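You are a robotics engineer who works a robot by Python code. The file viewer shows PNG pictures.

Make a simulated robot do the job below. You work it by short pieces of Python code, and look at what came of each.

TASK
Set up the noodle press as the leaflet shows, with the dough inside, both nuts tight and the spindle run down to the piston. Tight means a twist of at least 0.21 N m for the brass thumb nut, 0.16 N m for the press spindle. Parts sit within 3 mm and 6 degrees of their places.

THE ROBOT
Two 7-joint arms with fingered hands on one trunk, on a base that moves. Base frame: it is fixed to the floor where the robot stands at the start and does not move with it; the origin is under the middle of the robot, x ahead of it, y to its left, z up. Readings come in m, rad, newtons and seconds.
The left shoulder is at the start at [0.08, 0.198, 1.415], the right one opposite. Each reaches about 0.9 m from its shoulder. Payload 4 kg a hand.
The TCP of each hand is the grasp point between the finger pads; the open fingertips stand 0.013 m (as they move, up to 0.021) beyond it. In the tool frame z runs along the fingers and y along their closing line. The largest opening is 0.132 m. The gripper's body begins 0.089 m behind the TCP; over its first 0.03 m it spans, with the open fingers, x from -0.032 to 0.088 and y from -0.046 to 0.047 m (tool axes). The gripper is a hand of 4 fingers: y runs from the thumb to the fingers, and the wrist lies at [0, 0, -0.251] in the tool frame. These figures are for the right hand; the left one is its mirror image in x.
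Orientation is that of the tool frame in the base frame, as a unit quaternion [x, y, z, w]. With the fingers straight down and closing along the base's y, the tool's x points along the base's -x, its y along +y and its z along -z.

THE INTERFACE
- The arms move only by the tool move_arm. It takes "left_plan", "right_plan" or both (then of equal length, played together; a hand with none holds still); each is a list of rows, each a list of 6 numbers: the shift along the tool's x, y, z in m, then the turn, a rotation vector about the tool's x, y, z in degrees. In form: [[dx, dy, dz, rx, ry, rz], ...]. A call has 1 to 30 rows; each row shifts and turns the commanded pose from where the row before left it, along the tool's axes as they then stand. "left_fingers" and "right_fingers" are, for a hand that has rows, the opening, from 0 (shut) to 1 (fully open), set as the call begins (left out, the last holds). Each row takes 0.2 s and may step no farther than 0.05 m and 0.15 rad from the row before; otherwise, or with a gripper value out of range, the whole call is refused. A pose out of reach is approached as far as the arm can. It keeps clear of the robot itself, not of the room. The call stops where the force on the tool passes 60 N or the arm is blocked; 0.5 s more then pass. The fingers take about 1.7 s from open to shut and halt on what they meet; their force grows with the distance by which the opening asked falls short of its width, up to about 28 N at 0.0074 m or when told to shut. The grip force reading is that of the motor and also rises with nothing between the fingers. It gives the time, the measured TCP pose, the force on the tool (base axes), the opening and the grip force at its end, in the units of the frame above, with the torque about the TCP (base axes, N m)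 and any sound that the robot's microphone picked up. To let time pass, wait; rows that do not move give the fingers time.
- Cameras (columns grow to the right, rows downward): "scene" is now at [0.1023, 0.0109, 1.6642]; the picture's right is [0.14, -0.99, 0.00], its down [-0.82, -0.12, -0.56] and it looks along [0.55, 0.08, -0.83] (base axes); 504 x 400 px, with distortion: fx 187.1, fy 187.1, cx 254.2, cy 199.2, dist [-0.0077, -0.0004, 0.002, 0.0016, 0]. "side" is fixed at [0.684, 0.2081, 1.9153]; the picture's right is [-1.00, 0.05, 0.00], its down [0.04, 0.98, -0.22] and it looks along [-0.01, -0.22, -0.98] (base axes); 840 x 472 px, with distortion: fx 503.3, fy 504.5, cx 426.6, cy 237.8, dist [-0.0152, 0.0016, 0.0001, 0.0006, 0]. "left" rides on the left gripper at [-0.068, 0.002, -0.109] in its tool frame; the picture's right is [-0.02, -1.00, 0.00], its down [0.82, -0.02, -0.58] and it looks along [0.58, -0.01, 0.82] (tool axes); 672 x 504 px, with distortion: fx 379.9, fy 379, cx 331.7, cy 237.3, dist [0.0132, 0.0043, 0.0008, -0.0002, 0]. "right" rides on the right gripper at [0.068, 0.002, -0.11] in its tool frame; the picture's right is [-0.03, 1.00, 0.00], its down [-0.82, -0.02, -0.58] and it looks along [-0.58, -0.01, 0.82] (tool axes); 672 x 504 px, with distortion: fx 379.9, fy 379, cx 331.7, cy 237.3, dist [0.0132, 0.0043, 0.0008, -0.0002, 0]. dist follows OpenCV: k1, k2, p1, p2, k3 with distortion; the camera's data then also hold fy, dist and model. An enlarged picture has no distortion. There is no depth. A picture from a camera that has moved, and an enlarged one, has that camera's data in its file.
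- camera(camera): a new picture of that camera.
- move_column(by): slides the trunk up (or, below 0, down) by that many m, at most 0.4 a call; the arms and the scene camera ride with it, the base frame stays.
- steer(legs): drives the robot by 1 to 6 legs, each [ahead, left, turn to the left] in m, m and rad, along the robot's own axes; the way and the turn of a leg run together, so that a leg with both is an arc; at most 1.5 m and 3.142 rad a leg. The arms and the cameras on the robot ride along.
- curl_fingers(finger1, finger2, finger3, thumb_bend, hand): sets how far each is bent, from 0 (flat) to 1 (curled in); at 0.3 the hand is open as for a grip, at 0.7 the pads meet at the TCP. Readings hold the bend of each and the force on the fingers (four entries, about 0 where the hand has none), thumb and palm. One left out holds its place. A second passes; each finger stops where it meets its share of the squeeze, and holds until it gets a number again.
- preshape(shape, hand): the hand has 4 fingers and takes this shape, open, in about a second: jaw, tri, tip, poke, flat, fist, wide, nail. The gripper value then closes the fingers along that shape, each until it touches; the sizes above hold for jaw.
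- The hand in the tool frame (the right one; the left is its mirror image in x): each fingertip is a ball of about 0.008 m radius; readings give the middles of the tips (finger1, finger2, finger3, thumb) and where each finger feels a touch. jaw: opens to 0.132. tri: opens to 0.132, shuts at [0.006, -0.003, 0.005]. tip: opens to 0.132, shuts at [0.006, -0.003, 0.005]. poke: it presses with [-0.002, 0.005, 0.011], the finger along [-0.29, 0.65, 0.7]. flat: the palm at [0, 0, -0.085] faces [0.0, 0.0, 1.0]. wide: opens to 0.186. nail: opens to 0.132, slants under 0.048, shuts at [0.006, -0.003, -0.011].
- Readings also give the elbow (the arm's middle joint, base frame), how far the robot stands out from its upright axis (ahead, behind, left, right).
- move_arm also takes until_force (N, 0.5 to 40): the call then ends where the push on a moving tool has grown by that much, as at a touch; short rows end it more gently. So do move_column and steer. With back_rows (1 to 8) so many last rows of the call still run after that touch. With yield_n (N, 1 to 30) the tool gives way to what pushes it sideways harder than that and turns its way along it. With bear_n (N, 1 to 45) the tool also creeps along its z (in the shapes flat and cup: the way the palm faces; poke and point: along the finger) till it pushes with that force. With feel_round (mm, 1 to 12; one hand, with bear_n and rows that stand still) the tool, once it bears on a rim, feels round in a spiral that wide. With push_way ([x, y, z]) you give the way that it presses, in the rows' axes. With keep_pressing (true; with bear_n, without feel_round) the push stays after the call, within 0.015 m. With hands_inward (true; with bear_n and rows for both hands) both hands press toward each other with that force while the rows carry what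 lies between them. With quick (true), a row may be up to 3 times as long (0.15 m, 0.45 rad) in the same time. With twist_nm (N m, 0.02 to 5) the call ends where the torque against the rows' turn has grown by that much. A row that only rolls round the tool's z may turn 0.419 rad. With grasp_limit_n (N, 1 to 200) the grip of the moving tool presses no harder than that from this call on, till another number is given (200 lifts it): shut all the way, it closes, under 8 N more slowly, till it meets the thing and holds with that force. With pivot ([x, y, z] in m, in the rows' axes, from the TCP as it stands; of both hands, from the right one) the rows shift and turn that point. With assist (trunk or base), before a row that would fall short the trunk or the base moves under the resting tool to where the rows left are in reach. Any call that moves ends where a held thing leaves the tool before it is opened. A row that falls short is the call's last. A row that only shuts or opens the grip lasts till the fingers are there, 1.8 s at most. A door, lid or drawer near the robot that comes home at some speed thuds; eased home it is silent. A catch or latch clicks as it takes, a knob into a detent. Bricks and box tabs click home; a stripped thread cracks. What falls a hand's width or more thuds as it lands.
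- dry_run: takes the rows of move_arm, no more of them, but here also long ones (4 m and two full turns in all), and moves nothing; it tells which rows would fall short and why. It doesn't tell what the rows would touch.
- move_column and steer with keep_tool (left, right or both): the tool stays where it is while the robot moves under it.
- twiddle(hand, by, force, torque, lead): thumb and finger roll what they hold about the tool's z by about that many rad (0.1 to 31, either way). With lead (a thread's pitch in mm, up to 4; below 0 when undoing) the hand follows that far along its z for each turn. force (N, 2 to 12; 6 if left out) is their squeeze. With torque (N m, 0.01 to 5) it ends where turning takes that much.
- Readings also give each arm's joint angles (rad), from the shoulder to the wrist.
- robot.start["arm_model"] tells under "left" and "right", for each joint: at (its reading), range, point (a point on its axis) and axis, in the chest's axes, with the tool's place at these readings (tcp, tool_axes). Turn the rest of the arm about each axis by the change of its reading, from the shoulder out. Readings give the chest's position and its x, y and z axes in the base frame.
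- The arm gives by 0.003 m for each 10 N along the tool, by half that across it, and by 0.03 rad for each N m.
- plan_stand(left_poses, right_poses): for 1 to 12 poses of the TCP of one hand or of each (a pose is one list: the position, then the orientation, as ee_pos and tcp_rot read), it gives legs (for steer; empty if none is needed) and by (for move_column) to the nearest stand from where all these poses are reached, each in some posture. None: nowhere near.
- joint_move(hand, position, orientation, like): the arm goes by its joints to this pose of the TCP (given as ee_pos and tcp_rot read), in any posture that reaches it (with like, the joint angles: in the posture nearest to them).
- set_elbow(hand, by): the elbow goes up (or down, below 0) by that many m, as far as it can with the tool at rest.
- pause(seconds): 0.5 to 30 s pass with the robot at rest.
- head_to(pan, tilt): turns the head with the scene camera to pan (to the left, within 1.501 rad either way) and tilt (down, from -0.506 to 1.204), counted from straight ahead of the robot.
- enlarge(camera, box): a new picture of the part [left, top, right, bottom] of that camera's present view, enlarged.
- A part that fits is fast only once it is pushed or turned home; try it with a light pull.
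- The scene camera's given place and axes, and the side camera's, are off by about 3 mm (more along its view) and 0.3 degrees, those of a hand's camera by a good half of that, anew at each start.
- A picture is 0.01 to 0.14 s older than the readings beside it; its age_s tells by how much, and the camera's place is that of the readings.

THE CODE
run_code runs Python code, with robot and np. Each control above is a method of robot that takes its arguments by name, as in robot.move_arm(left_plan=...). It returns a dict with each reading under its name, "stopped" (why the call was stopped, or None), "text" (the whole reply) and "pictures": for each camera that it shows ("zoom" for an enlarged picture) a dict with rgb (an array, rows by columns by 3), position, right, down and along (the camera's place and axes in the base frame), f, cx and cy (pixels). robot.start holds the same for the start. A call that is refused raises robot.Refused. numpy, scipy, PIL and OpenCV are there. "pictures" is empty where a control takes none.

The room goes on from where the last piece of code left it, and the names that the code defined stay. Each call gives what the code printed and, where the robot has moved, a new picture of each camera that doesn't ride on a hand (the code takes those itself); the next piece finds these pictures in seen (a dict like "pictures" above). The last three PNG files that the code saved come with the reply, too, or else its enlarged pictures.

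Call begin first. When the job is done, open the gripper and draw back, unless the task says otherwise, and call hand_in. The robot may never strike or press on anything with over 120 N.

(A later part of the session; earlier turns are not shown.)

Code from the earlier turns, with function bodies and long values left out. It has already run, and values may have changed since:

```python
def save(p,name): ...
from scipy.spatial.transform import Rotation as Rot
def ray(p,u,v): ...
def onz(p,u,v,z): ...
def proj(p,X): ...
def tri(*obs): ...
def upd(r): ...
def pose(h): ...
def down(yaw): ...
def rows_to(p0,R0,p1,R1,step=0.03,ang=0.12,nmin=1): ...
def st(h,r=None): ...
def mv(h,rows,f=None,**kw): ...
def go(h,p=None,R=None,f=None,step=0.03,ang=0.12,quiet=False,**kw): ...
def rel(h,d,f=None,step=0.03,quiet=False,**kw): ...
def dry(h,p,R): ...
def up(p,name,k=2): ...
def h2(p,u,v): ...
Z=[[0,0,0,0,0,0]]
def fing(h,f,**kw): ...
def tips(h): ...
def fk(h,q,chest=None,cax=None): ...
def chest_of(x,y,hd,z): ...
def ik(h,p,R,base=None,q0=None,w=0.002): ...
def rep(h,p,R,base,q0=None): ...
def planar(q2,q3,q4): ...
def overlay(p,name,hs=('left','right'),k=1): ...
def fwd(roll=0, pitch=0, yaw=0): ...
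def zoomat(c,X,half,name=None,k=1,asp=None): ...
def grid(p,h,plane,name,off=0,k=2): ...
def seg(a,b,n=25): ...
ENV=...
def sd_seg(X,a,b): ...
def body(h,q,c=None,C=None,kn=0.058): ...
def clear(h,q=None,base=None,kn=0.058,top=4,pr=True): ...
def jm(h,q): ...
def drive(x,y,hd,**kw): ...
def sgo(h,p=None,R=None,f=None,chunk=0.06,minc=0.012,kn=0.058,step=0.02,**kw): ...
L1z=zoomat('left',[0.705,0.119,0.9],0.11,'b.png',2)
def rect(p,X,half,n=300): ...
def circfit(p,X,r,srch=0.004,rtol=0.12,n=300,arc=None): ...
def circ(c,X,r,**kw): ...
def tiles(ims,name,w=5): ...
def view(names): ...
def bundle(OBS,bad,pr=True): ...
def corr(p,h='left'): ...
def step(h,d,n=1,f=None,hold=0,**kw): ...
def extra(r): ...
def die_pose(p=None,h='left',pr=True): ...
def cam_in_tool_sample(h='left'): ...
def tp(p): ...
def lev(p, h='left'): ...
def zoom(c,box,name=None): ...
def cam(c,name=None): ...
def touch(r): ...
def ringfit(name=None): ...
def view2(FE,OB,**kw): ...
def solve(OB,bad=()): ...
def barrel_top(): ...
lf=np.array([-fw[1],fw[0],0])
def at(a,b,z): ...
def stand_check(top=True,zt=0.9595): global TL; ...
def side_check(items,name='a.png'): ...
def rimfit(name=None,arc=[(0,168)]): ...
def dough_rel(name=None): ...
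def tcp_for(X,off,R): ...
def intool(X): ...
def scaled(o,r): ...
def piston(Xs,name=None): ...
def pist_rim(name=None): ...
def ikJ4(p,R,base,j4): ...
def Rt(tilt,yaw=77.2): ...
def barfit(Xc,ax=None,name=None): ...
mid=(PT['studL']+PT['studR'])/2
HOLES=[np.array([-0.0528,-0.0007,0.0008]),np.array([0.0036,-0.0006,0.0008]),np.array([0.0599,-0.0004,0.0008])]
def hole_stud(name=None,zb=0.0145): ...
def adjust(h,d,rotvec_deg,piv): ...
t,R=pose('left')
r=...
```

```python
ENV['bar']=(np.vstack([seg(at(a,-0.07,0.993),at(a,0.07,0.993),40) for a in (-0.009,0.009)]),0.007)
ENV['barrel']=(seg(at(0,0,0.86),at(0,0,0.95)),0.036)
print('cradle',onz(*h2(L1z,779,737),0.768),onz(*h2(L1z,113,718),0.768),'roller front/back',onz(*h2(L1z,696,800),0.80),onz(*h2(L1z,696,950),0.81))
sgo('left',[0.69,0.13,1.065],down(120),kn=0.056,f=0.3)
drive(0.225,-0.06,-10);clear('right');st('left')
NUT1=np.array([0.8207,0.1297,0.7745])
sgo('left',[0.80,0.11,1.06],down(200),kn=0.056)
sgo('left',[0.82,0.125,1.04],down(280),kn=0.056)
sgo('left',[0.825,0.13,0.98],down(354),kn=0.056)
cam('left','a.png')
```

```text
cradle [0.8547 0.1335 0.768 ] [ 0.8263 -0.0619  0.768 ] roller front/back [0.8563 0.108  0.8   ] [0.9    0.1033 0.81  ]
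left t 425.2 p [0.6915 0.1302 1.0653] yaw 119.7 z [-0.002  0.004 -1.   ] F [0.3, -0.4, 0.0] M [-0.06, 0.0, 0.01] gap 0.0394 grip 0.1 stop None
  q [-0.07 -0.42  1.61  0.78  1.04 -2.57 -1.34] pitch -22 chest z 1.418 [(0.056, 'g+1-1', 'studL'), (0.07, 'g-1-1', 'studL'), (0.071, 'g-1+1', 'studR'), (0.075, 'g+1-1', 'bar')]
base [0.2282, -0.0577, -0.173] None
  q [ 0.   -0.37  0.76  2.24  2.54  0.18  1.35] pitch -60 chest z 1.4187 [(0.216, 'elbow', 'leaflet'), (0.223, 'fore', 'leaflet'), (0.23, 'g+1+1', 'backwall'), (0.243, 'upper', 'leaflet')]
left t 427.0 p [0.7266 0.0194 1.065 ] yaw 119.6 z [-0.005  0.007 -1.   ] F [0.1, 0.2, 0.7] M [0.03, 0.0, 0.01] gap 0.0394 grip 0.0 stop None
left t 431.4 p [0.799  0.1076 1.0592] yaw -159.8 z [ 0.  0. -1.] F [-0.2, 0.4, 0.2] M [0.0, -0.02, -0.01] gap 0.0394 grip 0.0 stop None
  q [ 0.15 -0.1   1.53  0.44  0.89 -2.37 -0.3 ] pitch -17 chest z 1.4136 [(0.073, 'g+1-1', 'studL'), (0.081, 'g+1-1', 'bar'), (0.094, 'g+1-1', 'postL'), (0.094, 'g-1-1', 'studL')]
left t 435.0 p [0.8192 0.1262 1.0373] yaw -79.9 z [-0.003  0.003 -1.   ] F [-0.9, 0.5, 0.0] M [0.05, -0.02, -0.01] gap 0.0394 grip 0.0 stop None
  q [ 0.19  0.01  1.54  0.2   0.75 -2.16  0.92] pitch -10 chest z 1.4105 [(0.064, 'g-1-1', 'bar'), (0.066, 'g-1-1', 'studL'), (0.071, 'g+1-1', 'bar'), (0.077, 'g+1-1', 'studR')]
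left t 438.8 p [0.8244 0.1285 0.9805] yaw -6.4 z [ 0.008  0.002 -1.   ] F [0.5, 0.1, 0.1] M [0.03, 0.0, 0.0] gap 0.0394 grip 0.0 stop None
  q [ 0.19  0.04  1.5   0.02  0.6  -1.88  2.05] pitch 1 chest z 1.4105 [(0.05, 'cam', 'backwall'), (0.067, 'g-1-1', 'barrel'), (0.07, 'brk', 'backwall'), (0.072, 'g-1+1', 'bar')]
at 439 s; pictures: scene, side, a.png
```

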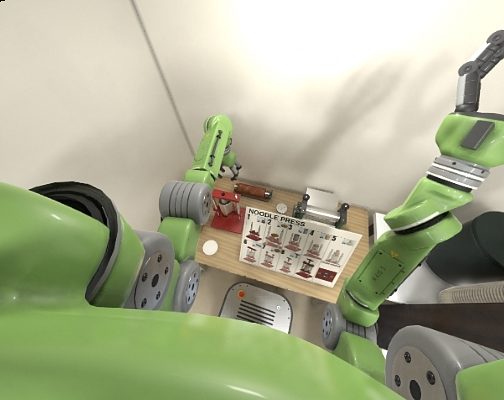

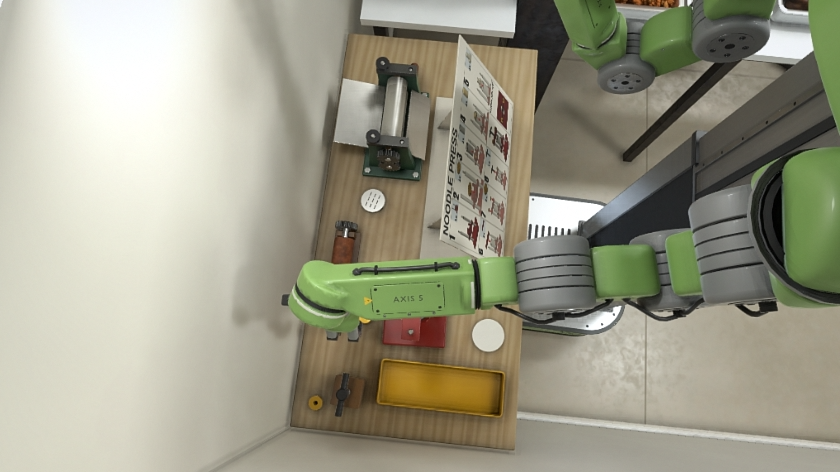

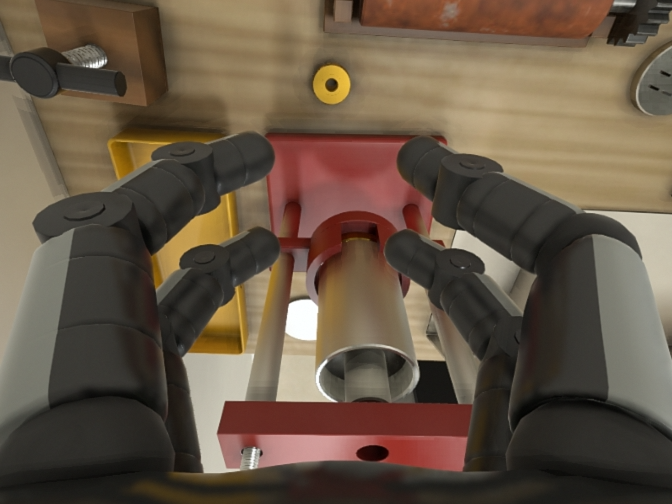

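```python
ENV['roller']=(seg([0.879,0.10,0.801],[0.856,-0.045,0.801]),0.023)
sgo('left',[NUT1[0],NUT1[1],0.86],down(353),kn=0.054,chunk=0.04,step=0.015,f=0.27)
r=upd(robot.set_elbow(hand='left',by=0.04));clear('left',kn=0.054)
sgo('left',[NUT1[0],NUT1[1],0.80],down(353),kn=0.054,chunk=0.03,step=0.01,minc=0.005)
def nutfit(X,name=None):
    a=circ('left',X,0.0052,rtol=0.05,srch=0.004);b=circ('left',a[0],0.0088,rtol=0.1,srch=0.001);c=circ('left',a[0],0.0155,rtol=0.1,srch=0.001)
    print('nut',a[0],'radii',np.round([a[1],b[1],c[1]],4),'in tool',intool(a[0]))
    if name: tiles([x[2] for x in (a,b,c)],name)
    return a[0]
X=nutfit(NUT1,'a.png');up(zoom('left',[180,60,500,300]),'b.png')
```

```text
left t 442.8 p [0.8224 0.1313 0.8603] yaw -6.9 z [ 0.     0.002 -1.   ] F [0.3, -0.3, 0.0] M [0.01, -0.01, 0.01] gap 0.0365 grip 0.1 stop None
  q [ 0.2   0.13  1.11  0.07  0.46 -1.57  1.89] pitch 15 chest z 1.4105 [(0.029, 'box', 'barrel'), (0.044, 'palm', 'barrel'), (0.045, 'box', 'bar'), (0.049, 'f-1-1', 'barrel')]
  q [ 0.2   0.13  1.11  0.07  0.46 -1.57  1.89] pitch 14 chest z 1.4105 [(0.03, 'box', 'barrel'), (0.045, 'palm', 'barrel'), (0.046, 'box', 'bar'), (0.05, 'f-1-1', 'barrel')]
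left t 446.2 p [0.8201 0.1284 0.8022] yaw -7.2 z [-0.    -0.002 -1.   ] F [-0.3, 0.0, 0.2] M [-0.02, 0.01, -0.01] gap 0.0365 grip 0.0 stop None
  q [ 0.19  0.26  0.84  0.07  0.39 -1.39  1.82] pitch 23 chest z 1.4105 [(0.016, 'g+1-1', 'roller'), (0.027, 'box', 'barrel'), (0.039, 'f+1-1', 'roller'), (0.039, 'fore', 'studL')]
nut [0.8196 0.1308 0.7745] radii [0.0051 0.0082 0.0149] in tool [0.0008 0.0024 0.0277]
at 446 s; pictures: scene, side, a.png, b.png
```

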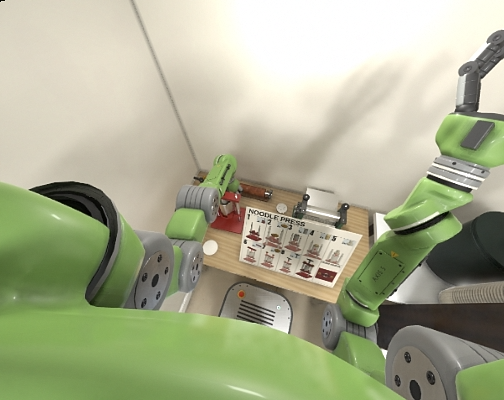

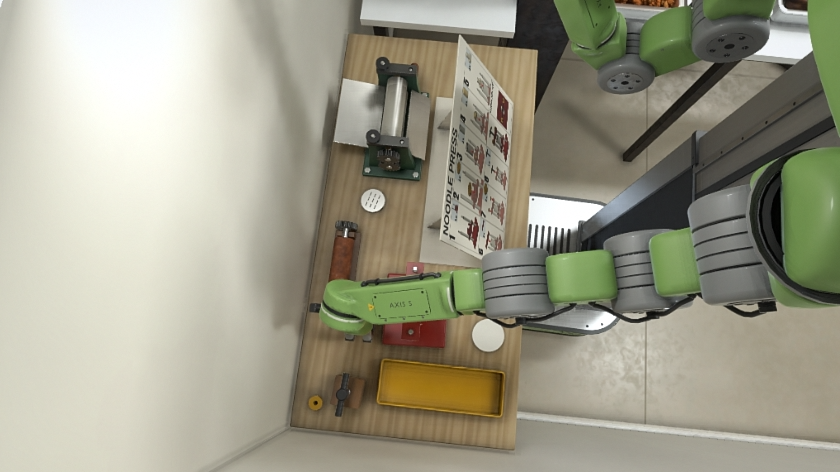

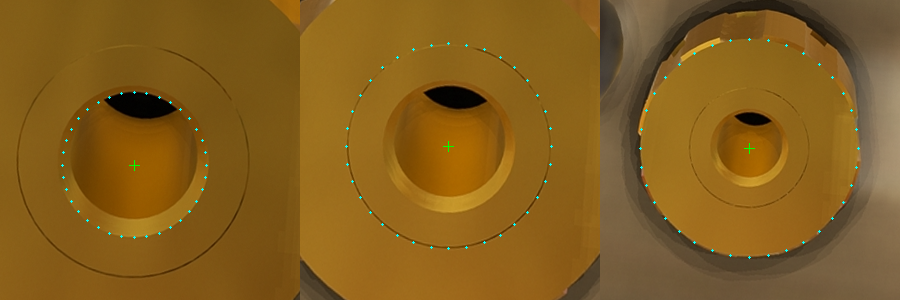

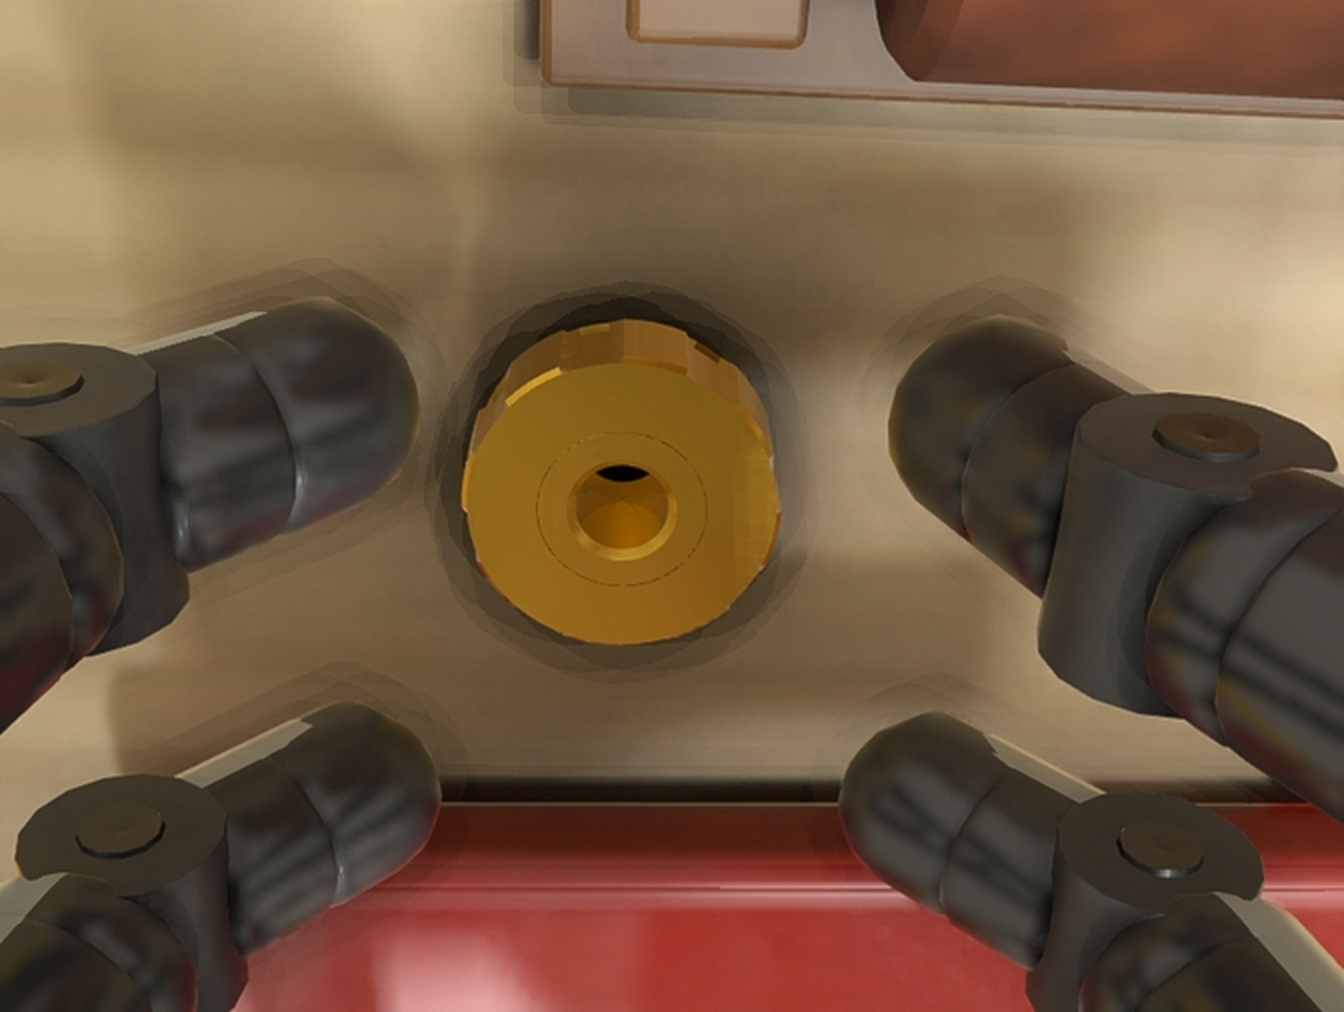

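```python
def nutfit(X,name=None,pr=True):
    a=circ('left',X,0.0052,rtol=0.05,srch=0.004);b=circ('left',a[0],0.0082,rtol=0.04,srch=0.0012)
    Y=b[0];Ys=scaled(b,0.00817)
    if pr: print('nut',Y,'radii',np.round([a[1],b[1]],5),'in tool',intool(Y),'scaled',intool(Ys))
    if name: tiles([x[2] for x in (a,b)],name)
    return Y
X=nutfit(NUT1);t,R=pose('left');d=X-t
r=step('left',[d[0],d[1],0.785-t[2]],n=6,until_force=3)
X=nutfit(NUT1);t,R=pose('left');d=X-t
r=step('left',[d[0],d[1],0.7755-t[2]],n=8,until_force=2.5);clear('left',kn=0.054);touch(r)
X=nutfit(NUT1)
up(zoom('left',[200,100,470,300]),'b.png')
```

```text
nut [0.8199 0.1309 0.7745] radii [0.0051 0.008 ] in tool [0.0005 0.0025 0.0277] scaled [0.0019 0.0025 0.0304]
left t 447.7 p [0.8206 0.1309 0.784 ] yaw -6.8 z [-0.002  0.    -1.   ] F [0.6, -0.2, -0.2] M [-0.02, -0.01, 0.0] gap 0.0365 grip 0.0 stop None
nut [0.8204 0.1307 0.7745] radii [0.0053 0.008 ] in tool [ 0.0001 -0.0002  0.0095] scaled [ 0.0015 -0.0002  0.0118]
left t 449.6 p [0.8212 0.1318 0.7755] yaw -6.8 z [-0.002  0.    -1.   ] F [0.3, 1.3, -0.2] M [0.01, 0.02, -0.01] gap 0.0365 grip 0.1 stop None
  q [ 0.2   0.36  0.66  0.08  0.36 -1.3   1.8 ] pitch 27 chest z 1.4105 [(0.012, 'g+1-1', 'roller'), (0.021, 'f+1-1', 'roller'), (0.022, 'fore', 'bar'), (0.023, 'fore', 'studL')]
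[]
nut [0.8207 0.1315 0.7745] radii [0.0053 0.008 ] in tool [ 0.0005 -0.0003  0.001 ] scaled [ 0.0019 -0.0004  0.0033]
at 450 s; pictures: scene, side, b.png
```

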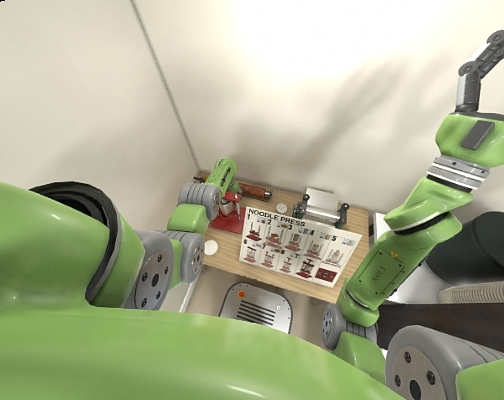

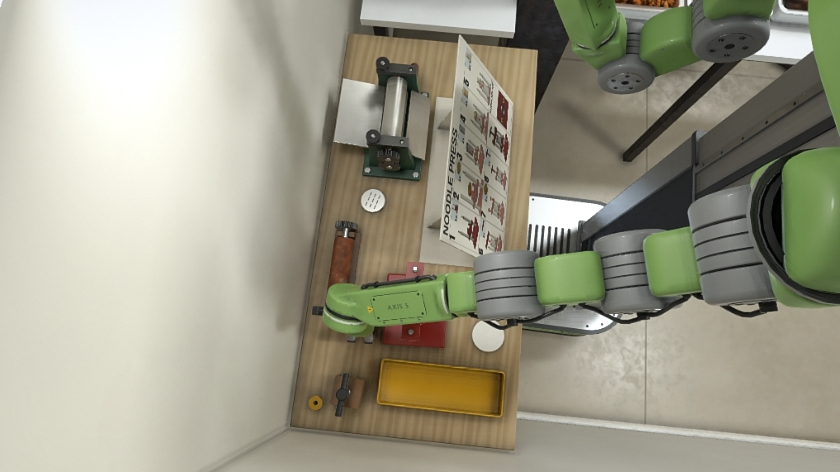

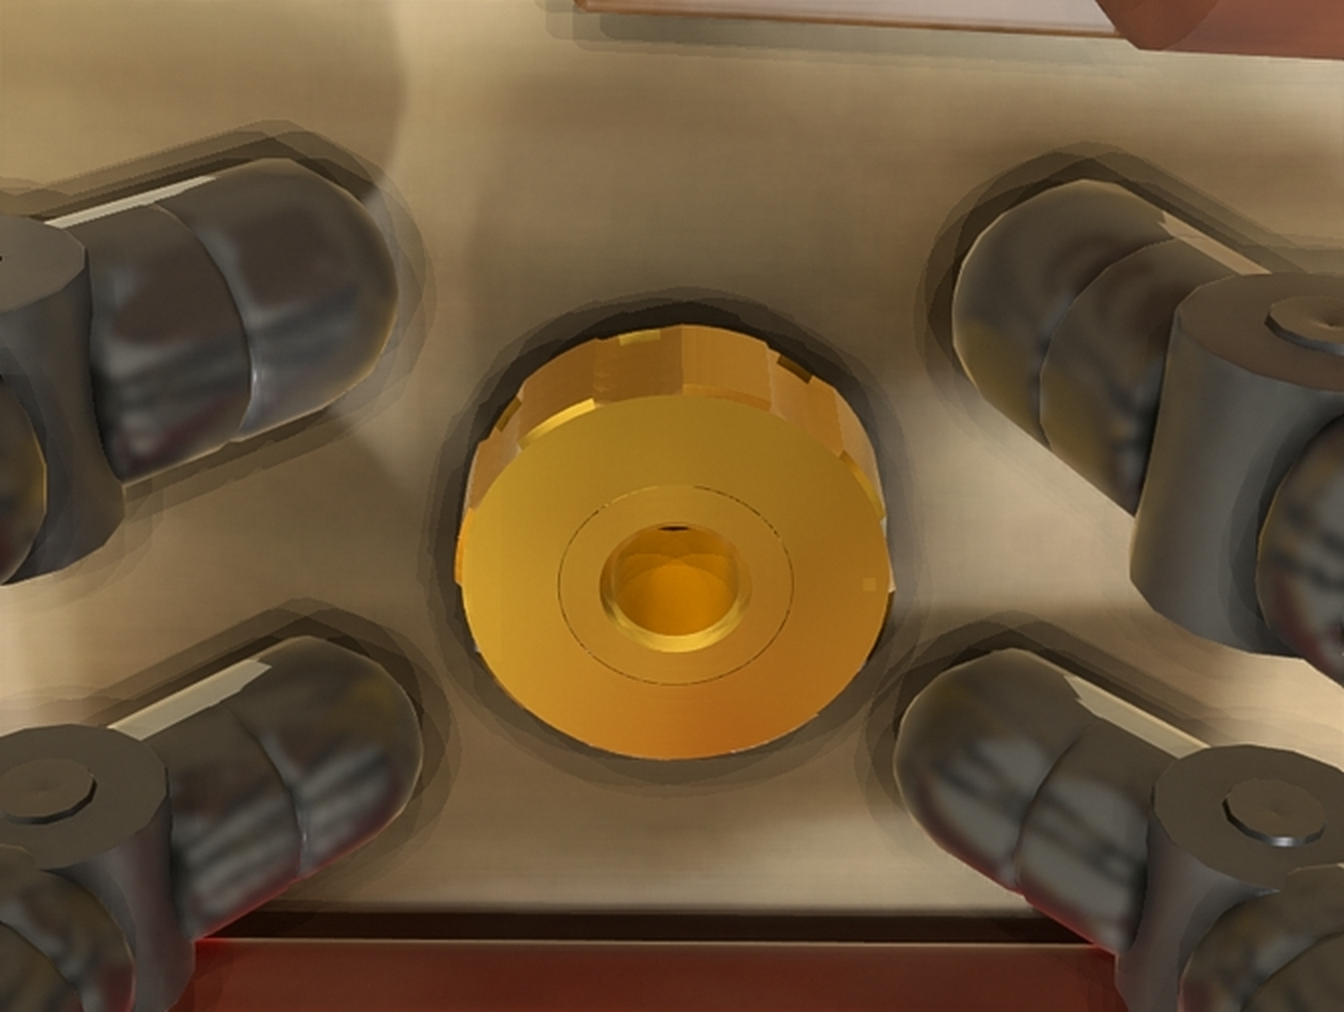

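```python
def nutfit(X,name=None,pr=True):
    a=circ('left',X,0.0052,rtol=0.05,srch=0.004);b=circ('left',a[0],0.008,rtol=0.04,srch=0.0012)
    Y=b[0];Ys=scaled(b,0.008)
    if pr: print('nut',Y,'radii',np.round([a[1],b[1]],5),'in tool',intool(Y),'scaled',intool(Ys))
    if name: tiles([x[2] for x in (a,b)],name)
    return Y
r=mv('left',Z,0.0,grasp_limit_n=7);r=mv('left',Z*4);st('left');tips('left');touch(r)
r=step('left',[0,0,0.008],n=4,hold=3);tips('left');touch(r)
t,R=pose('left');nutfit(t+R.apply([0,0,0.001]))
up(zoom('left',[200,100,470,300]),'b.png')
```

```text
left t 452.3 p [0.8213 0.1319 0.7754] yaw -6.8 z [-0.002  0.    -1.   ] F [0.8, 0.8, -0.4] M [-0.01, 0.03, -0.01] gap 0.0044 grip 4.8 stop None
jaw gap 0.0044 bend [0.71, 0.71, 0.7, 0.68] tips [[-0.0188, 0.0051, 0.0039], [0.0178, 0.006, 0.0045], [0.0179, -0.0066, 0.0045], [-0.019, -0.0087, 0.0045]] ff [6.6, 4.3, 7.2, 0.1, 2.8, 0.1]
['left_touch: [[-0.0134, 0.0032, 0.0041], [0.0137, 0.0025, 0.0043], [0.0137, -0.0037, 0.0044], [-0.014, -0.0061, 0.004]]']
left t 453.8 p [0.8203 0.1309 0.7826] yaw -6.8 z [-0.002  0.    -1.   ] F [1.1, -0.7, -0.2] M [-0.01, -0.02, 0.02] gap 0.0044 grip 6.8 stop None
jaw gap 0.0044 bend [0.71, 0.71, 0.7, 0.68] tips [[-0.0188, 0.0051, 0.0039], [0.0178, 0.006, 0.0045], [0.0179, -0.0066, 0.0045], [-0.0188, -0.0077, 0.0044]] ff [8.1, 5.2, 8.3, 0.0, 3.9, 0.0]
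['left_touch: [[-0.0143, 0.003, 0.0038], [0.0152, 0.0024, 0.0029], [0.0143, -0.0034, 0.004], [-0.0151, -0.0038, 0.0034]]']
nut [0.819  0.1299 0.7816] radii [0.0053 0.0081] in tool [ 0.0012 -0.0012  0.001 ] scaled [ 0.0007 -0.0011  0.0002]
at 454 s; pictures: scene, side, b.png
```

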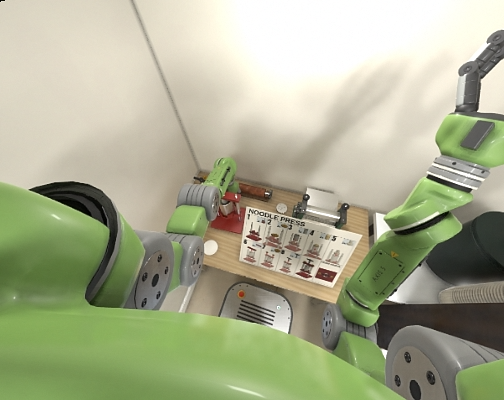

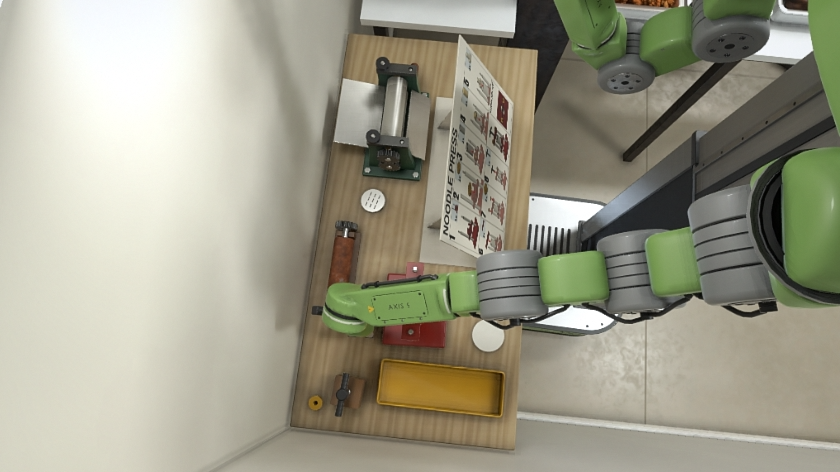

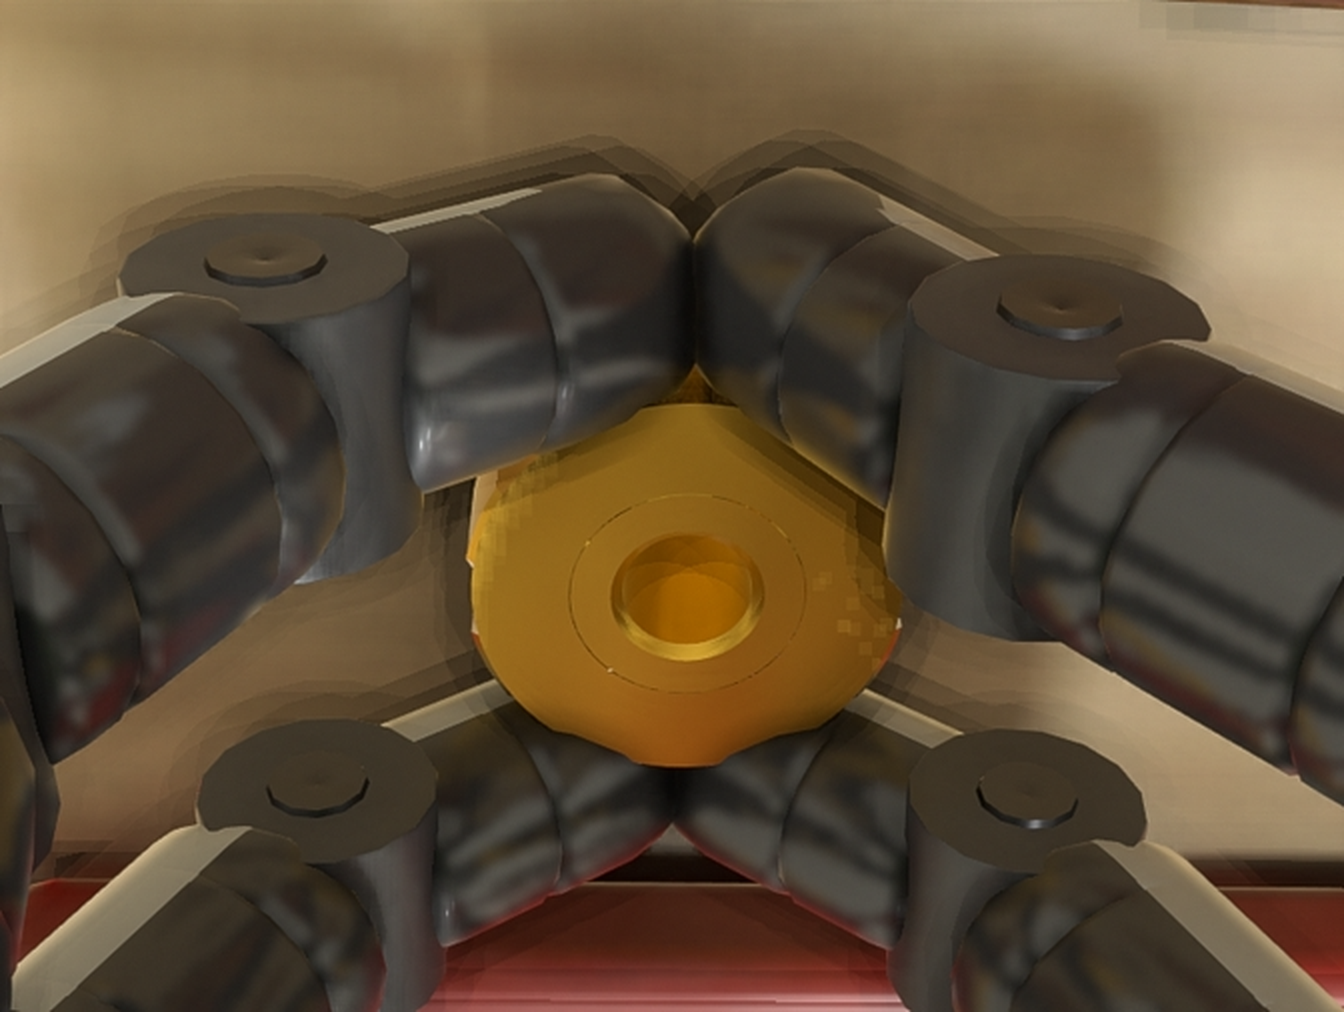

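```python
sgo('left',[0.82,0.13,0.87],down(353),kn=0.05,chunk=0.04,step=0.012,minc=0.005)
sgo('left',[0.81,0.12,1.045],down(353),kn=0.05,step=0.015)
SR=np.array([0.6995,0.0648,1.020]);SL=np.array([0.7121,0.177,1.020])
Rn=down(375)
sgo('left',tcp_for([SR[0],SR[1],1.05],[-0.05,0,0],Rn),Rn,kn=0.05,step=0.015)
t,R=pose('left');Xn=nutfit(t+R.apply([0.001,-0.001,0.0005]))
o=circ('left',SR,0.003,rtol=0.04);print('stud',o[0],o[1],intool(o[0]),'scaled',intool(scaled(o,0.003)));save(o[2],'a.png')
r=upd(robot.pause(seconds=0.5));extra(r);up(cam('left'),'b.png')
```

```text
left t 456.7 p [0.8201 0.1295 0.8697] yaw -6.9 z [-0.004  0.002 -1.   ] F [-0.9, -0.4, -1.5] M [-0.01, 0.01, -0.03] gap 0.0042 grip 6.7 stop None
  q [ 0.19  0.12  1.18  0.03  0.46 -1.58  1.9 ] pitch 14 chest z 1.4105 [(0.029, 'box', 'barrel'), (0.043, 'box', 'bar'), (0.045, 'palm', 'barrel'), (0.048, 'f-1-1', 'barrel')]
left t 460.4 p [0.8098 0.1197 1.0444] yaw -6.8 z [ 0.  0. -1.] F [0.3, 0.3, -1.4] M [-0.02, -0.03, -0.03] gap 0.0038 grip 6.8 stop None
  q [ 0.17 -0.03  1.69  0.04  0.71 -2.09  2.17] pitch -7 chest z 1.4105 [(0.062, 'cam', 'backwall'), (0.082, 'brk', 'backwall'), (0.083, 'g-1+1', 'studL'), (0.085, 'g-1-1', 'studR')]
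HALT ['left hand out of reach, approached as far as the arm can: row 4 (row 4: joint 3, 7 at its end (1 is at the shoulder); short by 0.008 m and 0.017 rad)']
left t 464.4 p [0.6576 0.0571 1.049 ] yaw 14.0 z [ 0.007 -0.009 -1.   ] F [-0.8, 0.6, -0.6] M [-0.02, 0.0, 0.03] gap 0.0037 grip 6.9 stop None
  q [-0.02 -0.84  1.68  1.12  1.01 -2.53  3.02] pitch -22 chest z 1.4185 [(0.035, 'g-1-1', 'leaflet'), (0.046, 'g+1-1', 'leaflet'), (0.057, 'g+1-1', 'studR'), (0.059, 'g+1+1', 'studR')]
nut [0.6573 0.0554 1.0485] radii [0.0053 0.0081] in tool [ 0.0007 -0.0016  0.0005] scaled [ 0.     -0.0016 -0.0006]
stud [0.7018 0.0662 1.02  ] 0.0030176716480875107 [-0.045  -0.0016  0.0292] scaled [-0.0451 -0.0015  0.0284]
at 465 s; pictures: scene, side, a.png, b.png
```

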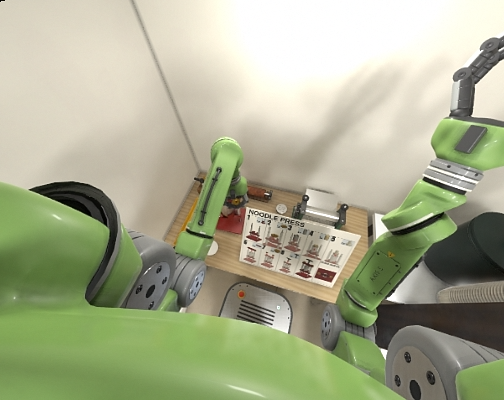

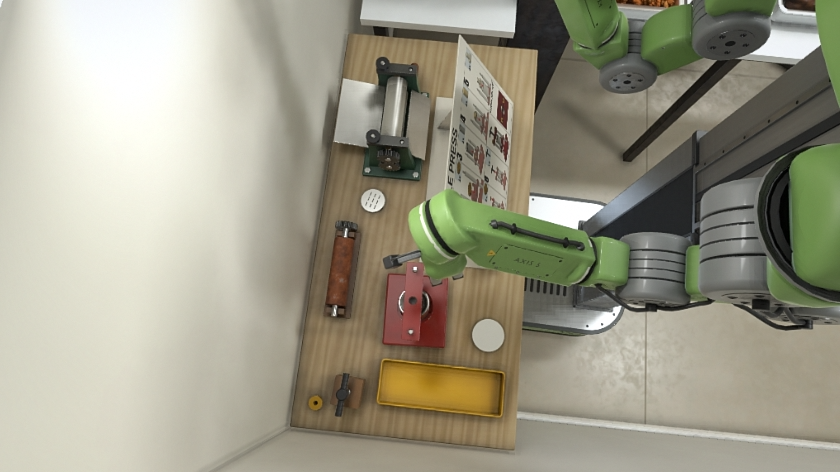

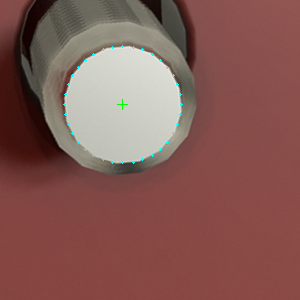

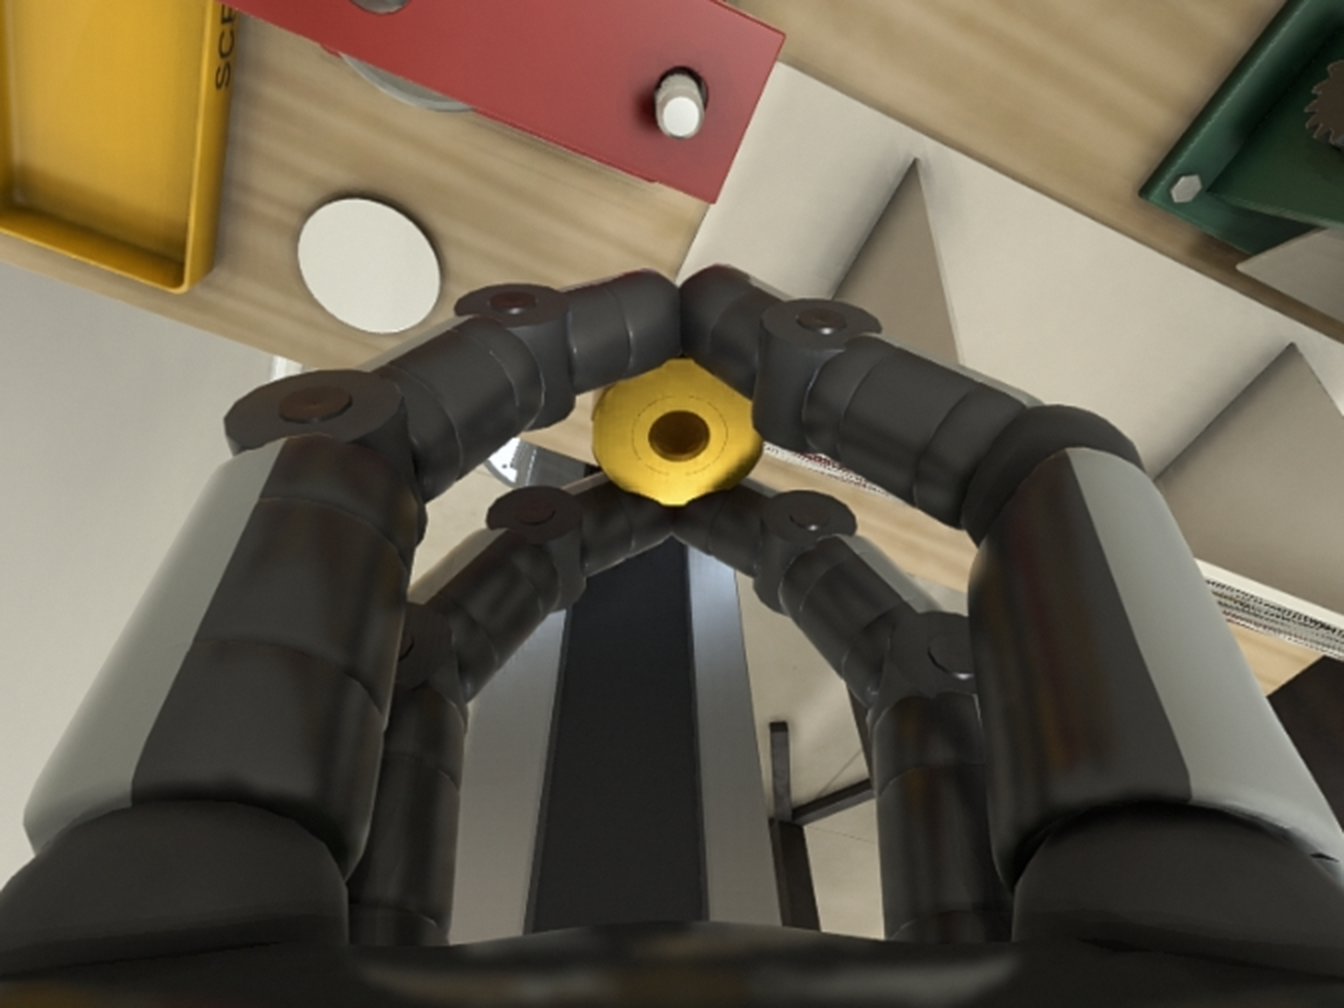

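```python
Rn=down(0)
sgo('left',[0.69,0.065,1.052],Rn,kn=0.05,step=0.015)
drive(0.155,-0.06,-10,keep_tool='left');clear('left');clear('right')
sgo('left',tcp_for([SR[0],SR[1],1.045],[-0.04,0,0],Rn),Rn,kn=0.05,step=0.01)
r=upd(robot.pause(seconds=0.5));extra(r)
t,R=pose('left');Xn=nutfit(t+R.apply([0.0005,-0.0015,0.0]))
o=circ('left',SR,0.003,rtol=0.04);print('stud',o[0],o[1],intool(o[0]),'scaled',intool(scaled(o,0.003)));save(o[2],'a.png')
```

```text
left t 465.9 p [0.6892 0.065  1.0501] yaw 0.2 z [ 0.002 -0.002 -1.   ] F [-0.5, -0.2, -0.3] M [0.0, -0.02, 0.03] gap 0.0037 grip 6.4 stop None
  q [ 0.02 -0.65  1.6   1.03  1.07 -2.61  2.8 ] pitch -24 chest z 1.4159 [(0.041, 'g-1-1', 'leaflet'), (0.054, 'g+1-1', 'studR'), (0.055, 'g+1+1', 'studR'), (0.06, 'g-1-1', 'studR')]
base [0.1576, -0.0624, -0.175] None
  q [ 0.05 -0.26  1.44  0.78  1.02 -2.54  2.72] pitch -22 chest z 1.4159 [(0.041, 'g-1-1', 'leaflet'), (0.06, 'g+1+1', 'studR'), (0.06, 'g+1-1', 'studR'), (0.061, 'g+1+1', 'bar')]
  q [ 0.   -0.38  0.78  2.23  2.55  0.18  1.34] pitch -61 chest z 1.4159 [(0.276, 'elbow', 'leaflet'), (0.283, 'fore', 'leaflet'), (0.303, 'g+1+1', 'backwall'), (0.305, 'upper', 'leaflet')]
left t 470.4 p [0.6583 0.0665 1.0446] yaw -0.1 z [-0.004 -0.004 -1.   ] F [-0.2, 0.7, 0.0] M [0.03, 0.04, 0.01] gap 0.0037 grip 7.1 stop None
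  q [ 0.04 -0.45  1.54  0.84  1.   -2.51  2.69] pitch -21 chest z 1.418 [(0.033, 'g-1-1', 'leaflet'), (0.036, 'g+1-1', 'leaflet'), (0.054, 'g+1+1', 'studR'), (0.054, 'g+1-1', 'studR')]
nut [0.6581 0.0649 1.0445] radii [0.0053 0.0081] in tool [ 0.0004 -0.0016  0.    ] scaled [-0.0001 -0.0016 -0.0009]
stud [0.701  0.0662 1.02  ] 0.003017310870322899 [-0.0426 -0.0001  0.0243] scaled [-0.0427 -0.0001  0.0236]
at 471 s; pictures: scene, side, a.png
```

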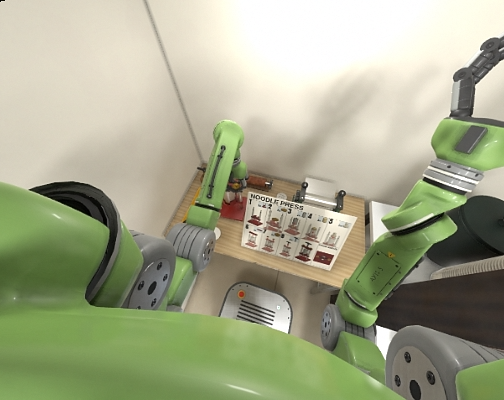

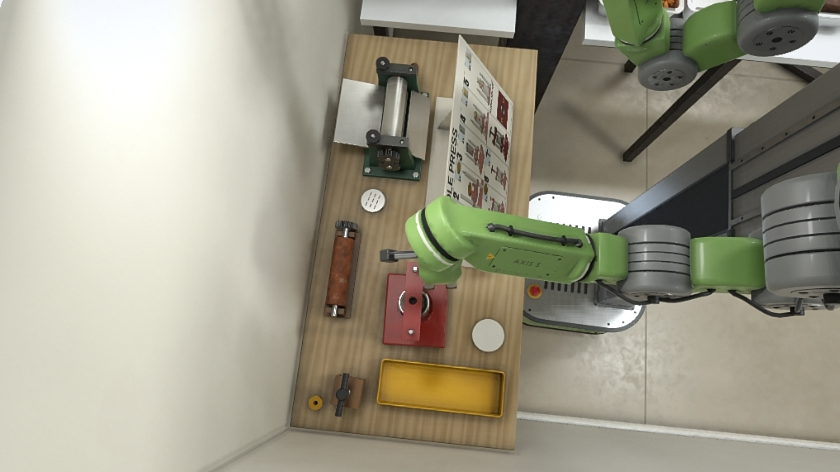

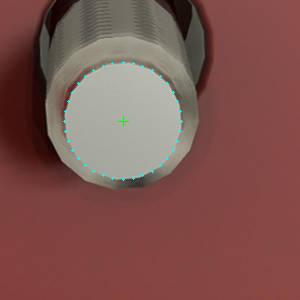

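```python
def tstep(h,v,n=1,hold=0,f=None,**kw):
    r=mv(h,[[float(x)/n for x in v]+[0,0,0]]*n+Z*hold,f,**kw);st(h);return r
r=tstep('left',[-0.0427,0.0015,0],n=6,hold=2)
zoomat('scene',[SR[0],SR[1],1.025],0.05,'a.png',2)
r=step('left',[0,0,-0.018],n=18,until_force=2);touch(r)
r=upd(robot.pause(seconds=0.6));st('left')
t,R=pose('left');Xn=nutfit(t+R.apply([0.0005,-0.0015,-0.0005]))
zoomat('scene',[SR[0],SR[1],1.025],0.05,'b.png',2);up(cam('left'),'c.png')
```

```text
left t 472.8 p [0.7014 0.0677 1.0449] yaw -0.1 z [ 0.004 -0.    -1.   ] F [-0.4, 0.6, -0.7] M [-0.02, 0.0, -0.03] gap 0.0037 grip 7.0 stop None
left t 475.8 p [0.7012 0.0656 1.0335] yaw -0.1 z [ 0.004 -0.    -1.   ] F [-0.6, 0.0, -0.3] M [0.01, 0.01, -0.03] gap 0.0037 grip 7.2 stop stopped in row 13 (left hand): the force on the tool changed by as much as was asked; the commanded pose now lies on the row's line, as far along as the tool got
['left_touch: [[-0.0137, 0.0009, 0.0031], [0.0135, 0.0016, 0.0035], [0.0143, -0.0044, 0.0042], [-0.014, -0.0047, 0.0034]]']
left t 476.4 p [0.7012 0.0656 1.0335] yaw -0.1 z [ 0.004 -0.    -1.   ] F [-0.3, -0.3, 0.0] M [0.01, -0.02, 0.0] gap 0.0037 grip 6.8 stop None
nut [0.7011 0.064  1.034 ] radii [0.0053 0.008 ] in tool [ 0.0001 -0.0016 -0.0005] scaled [ 0.0001 -0.0016 -0.0006]
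at 476 s; pictures: scene, side, a.png, b.png, c.png
```

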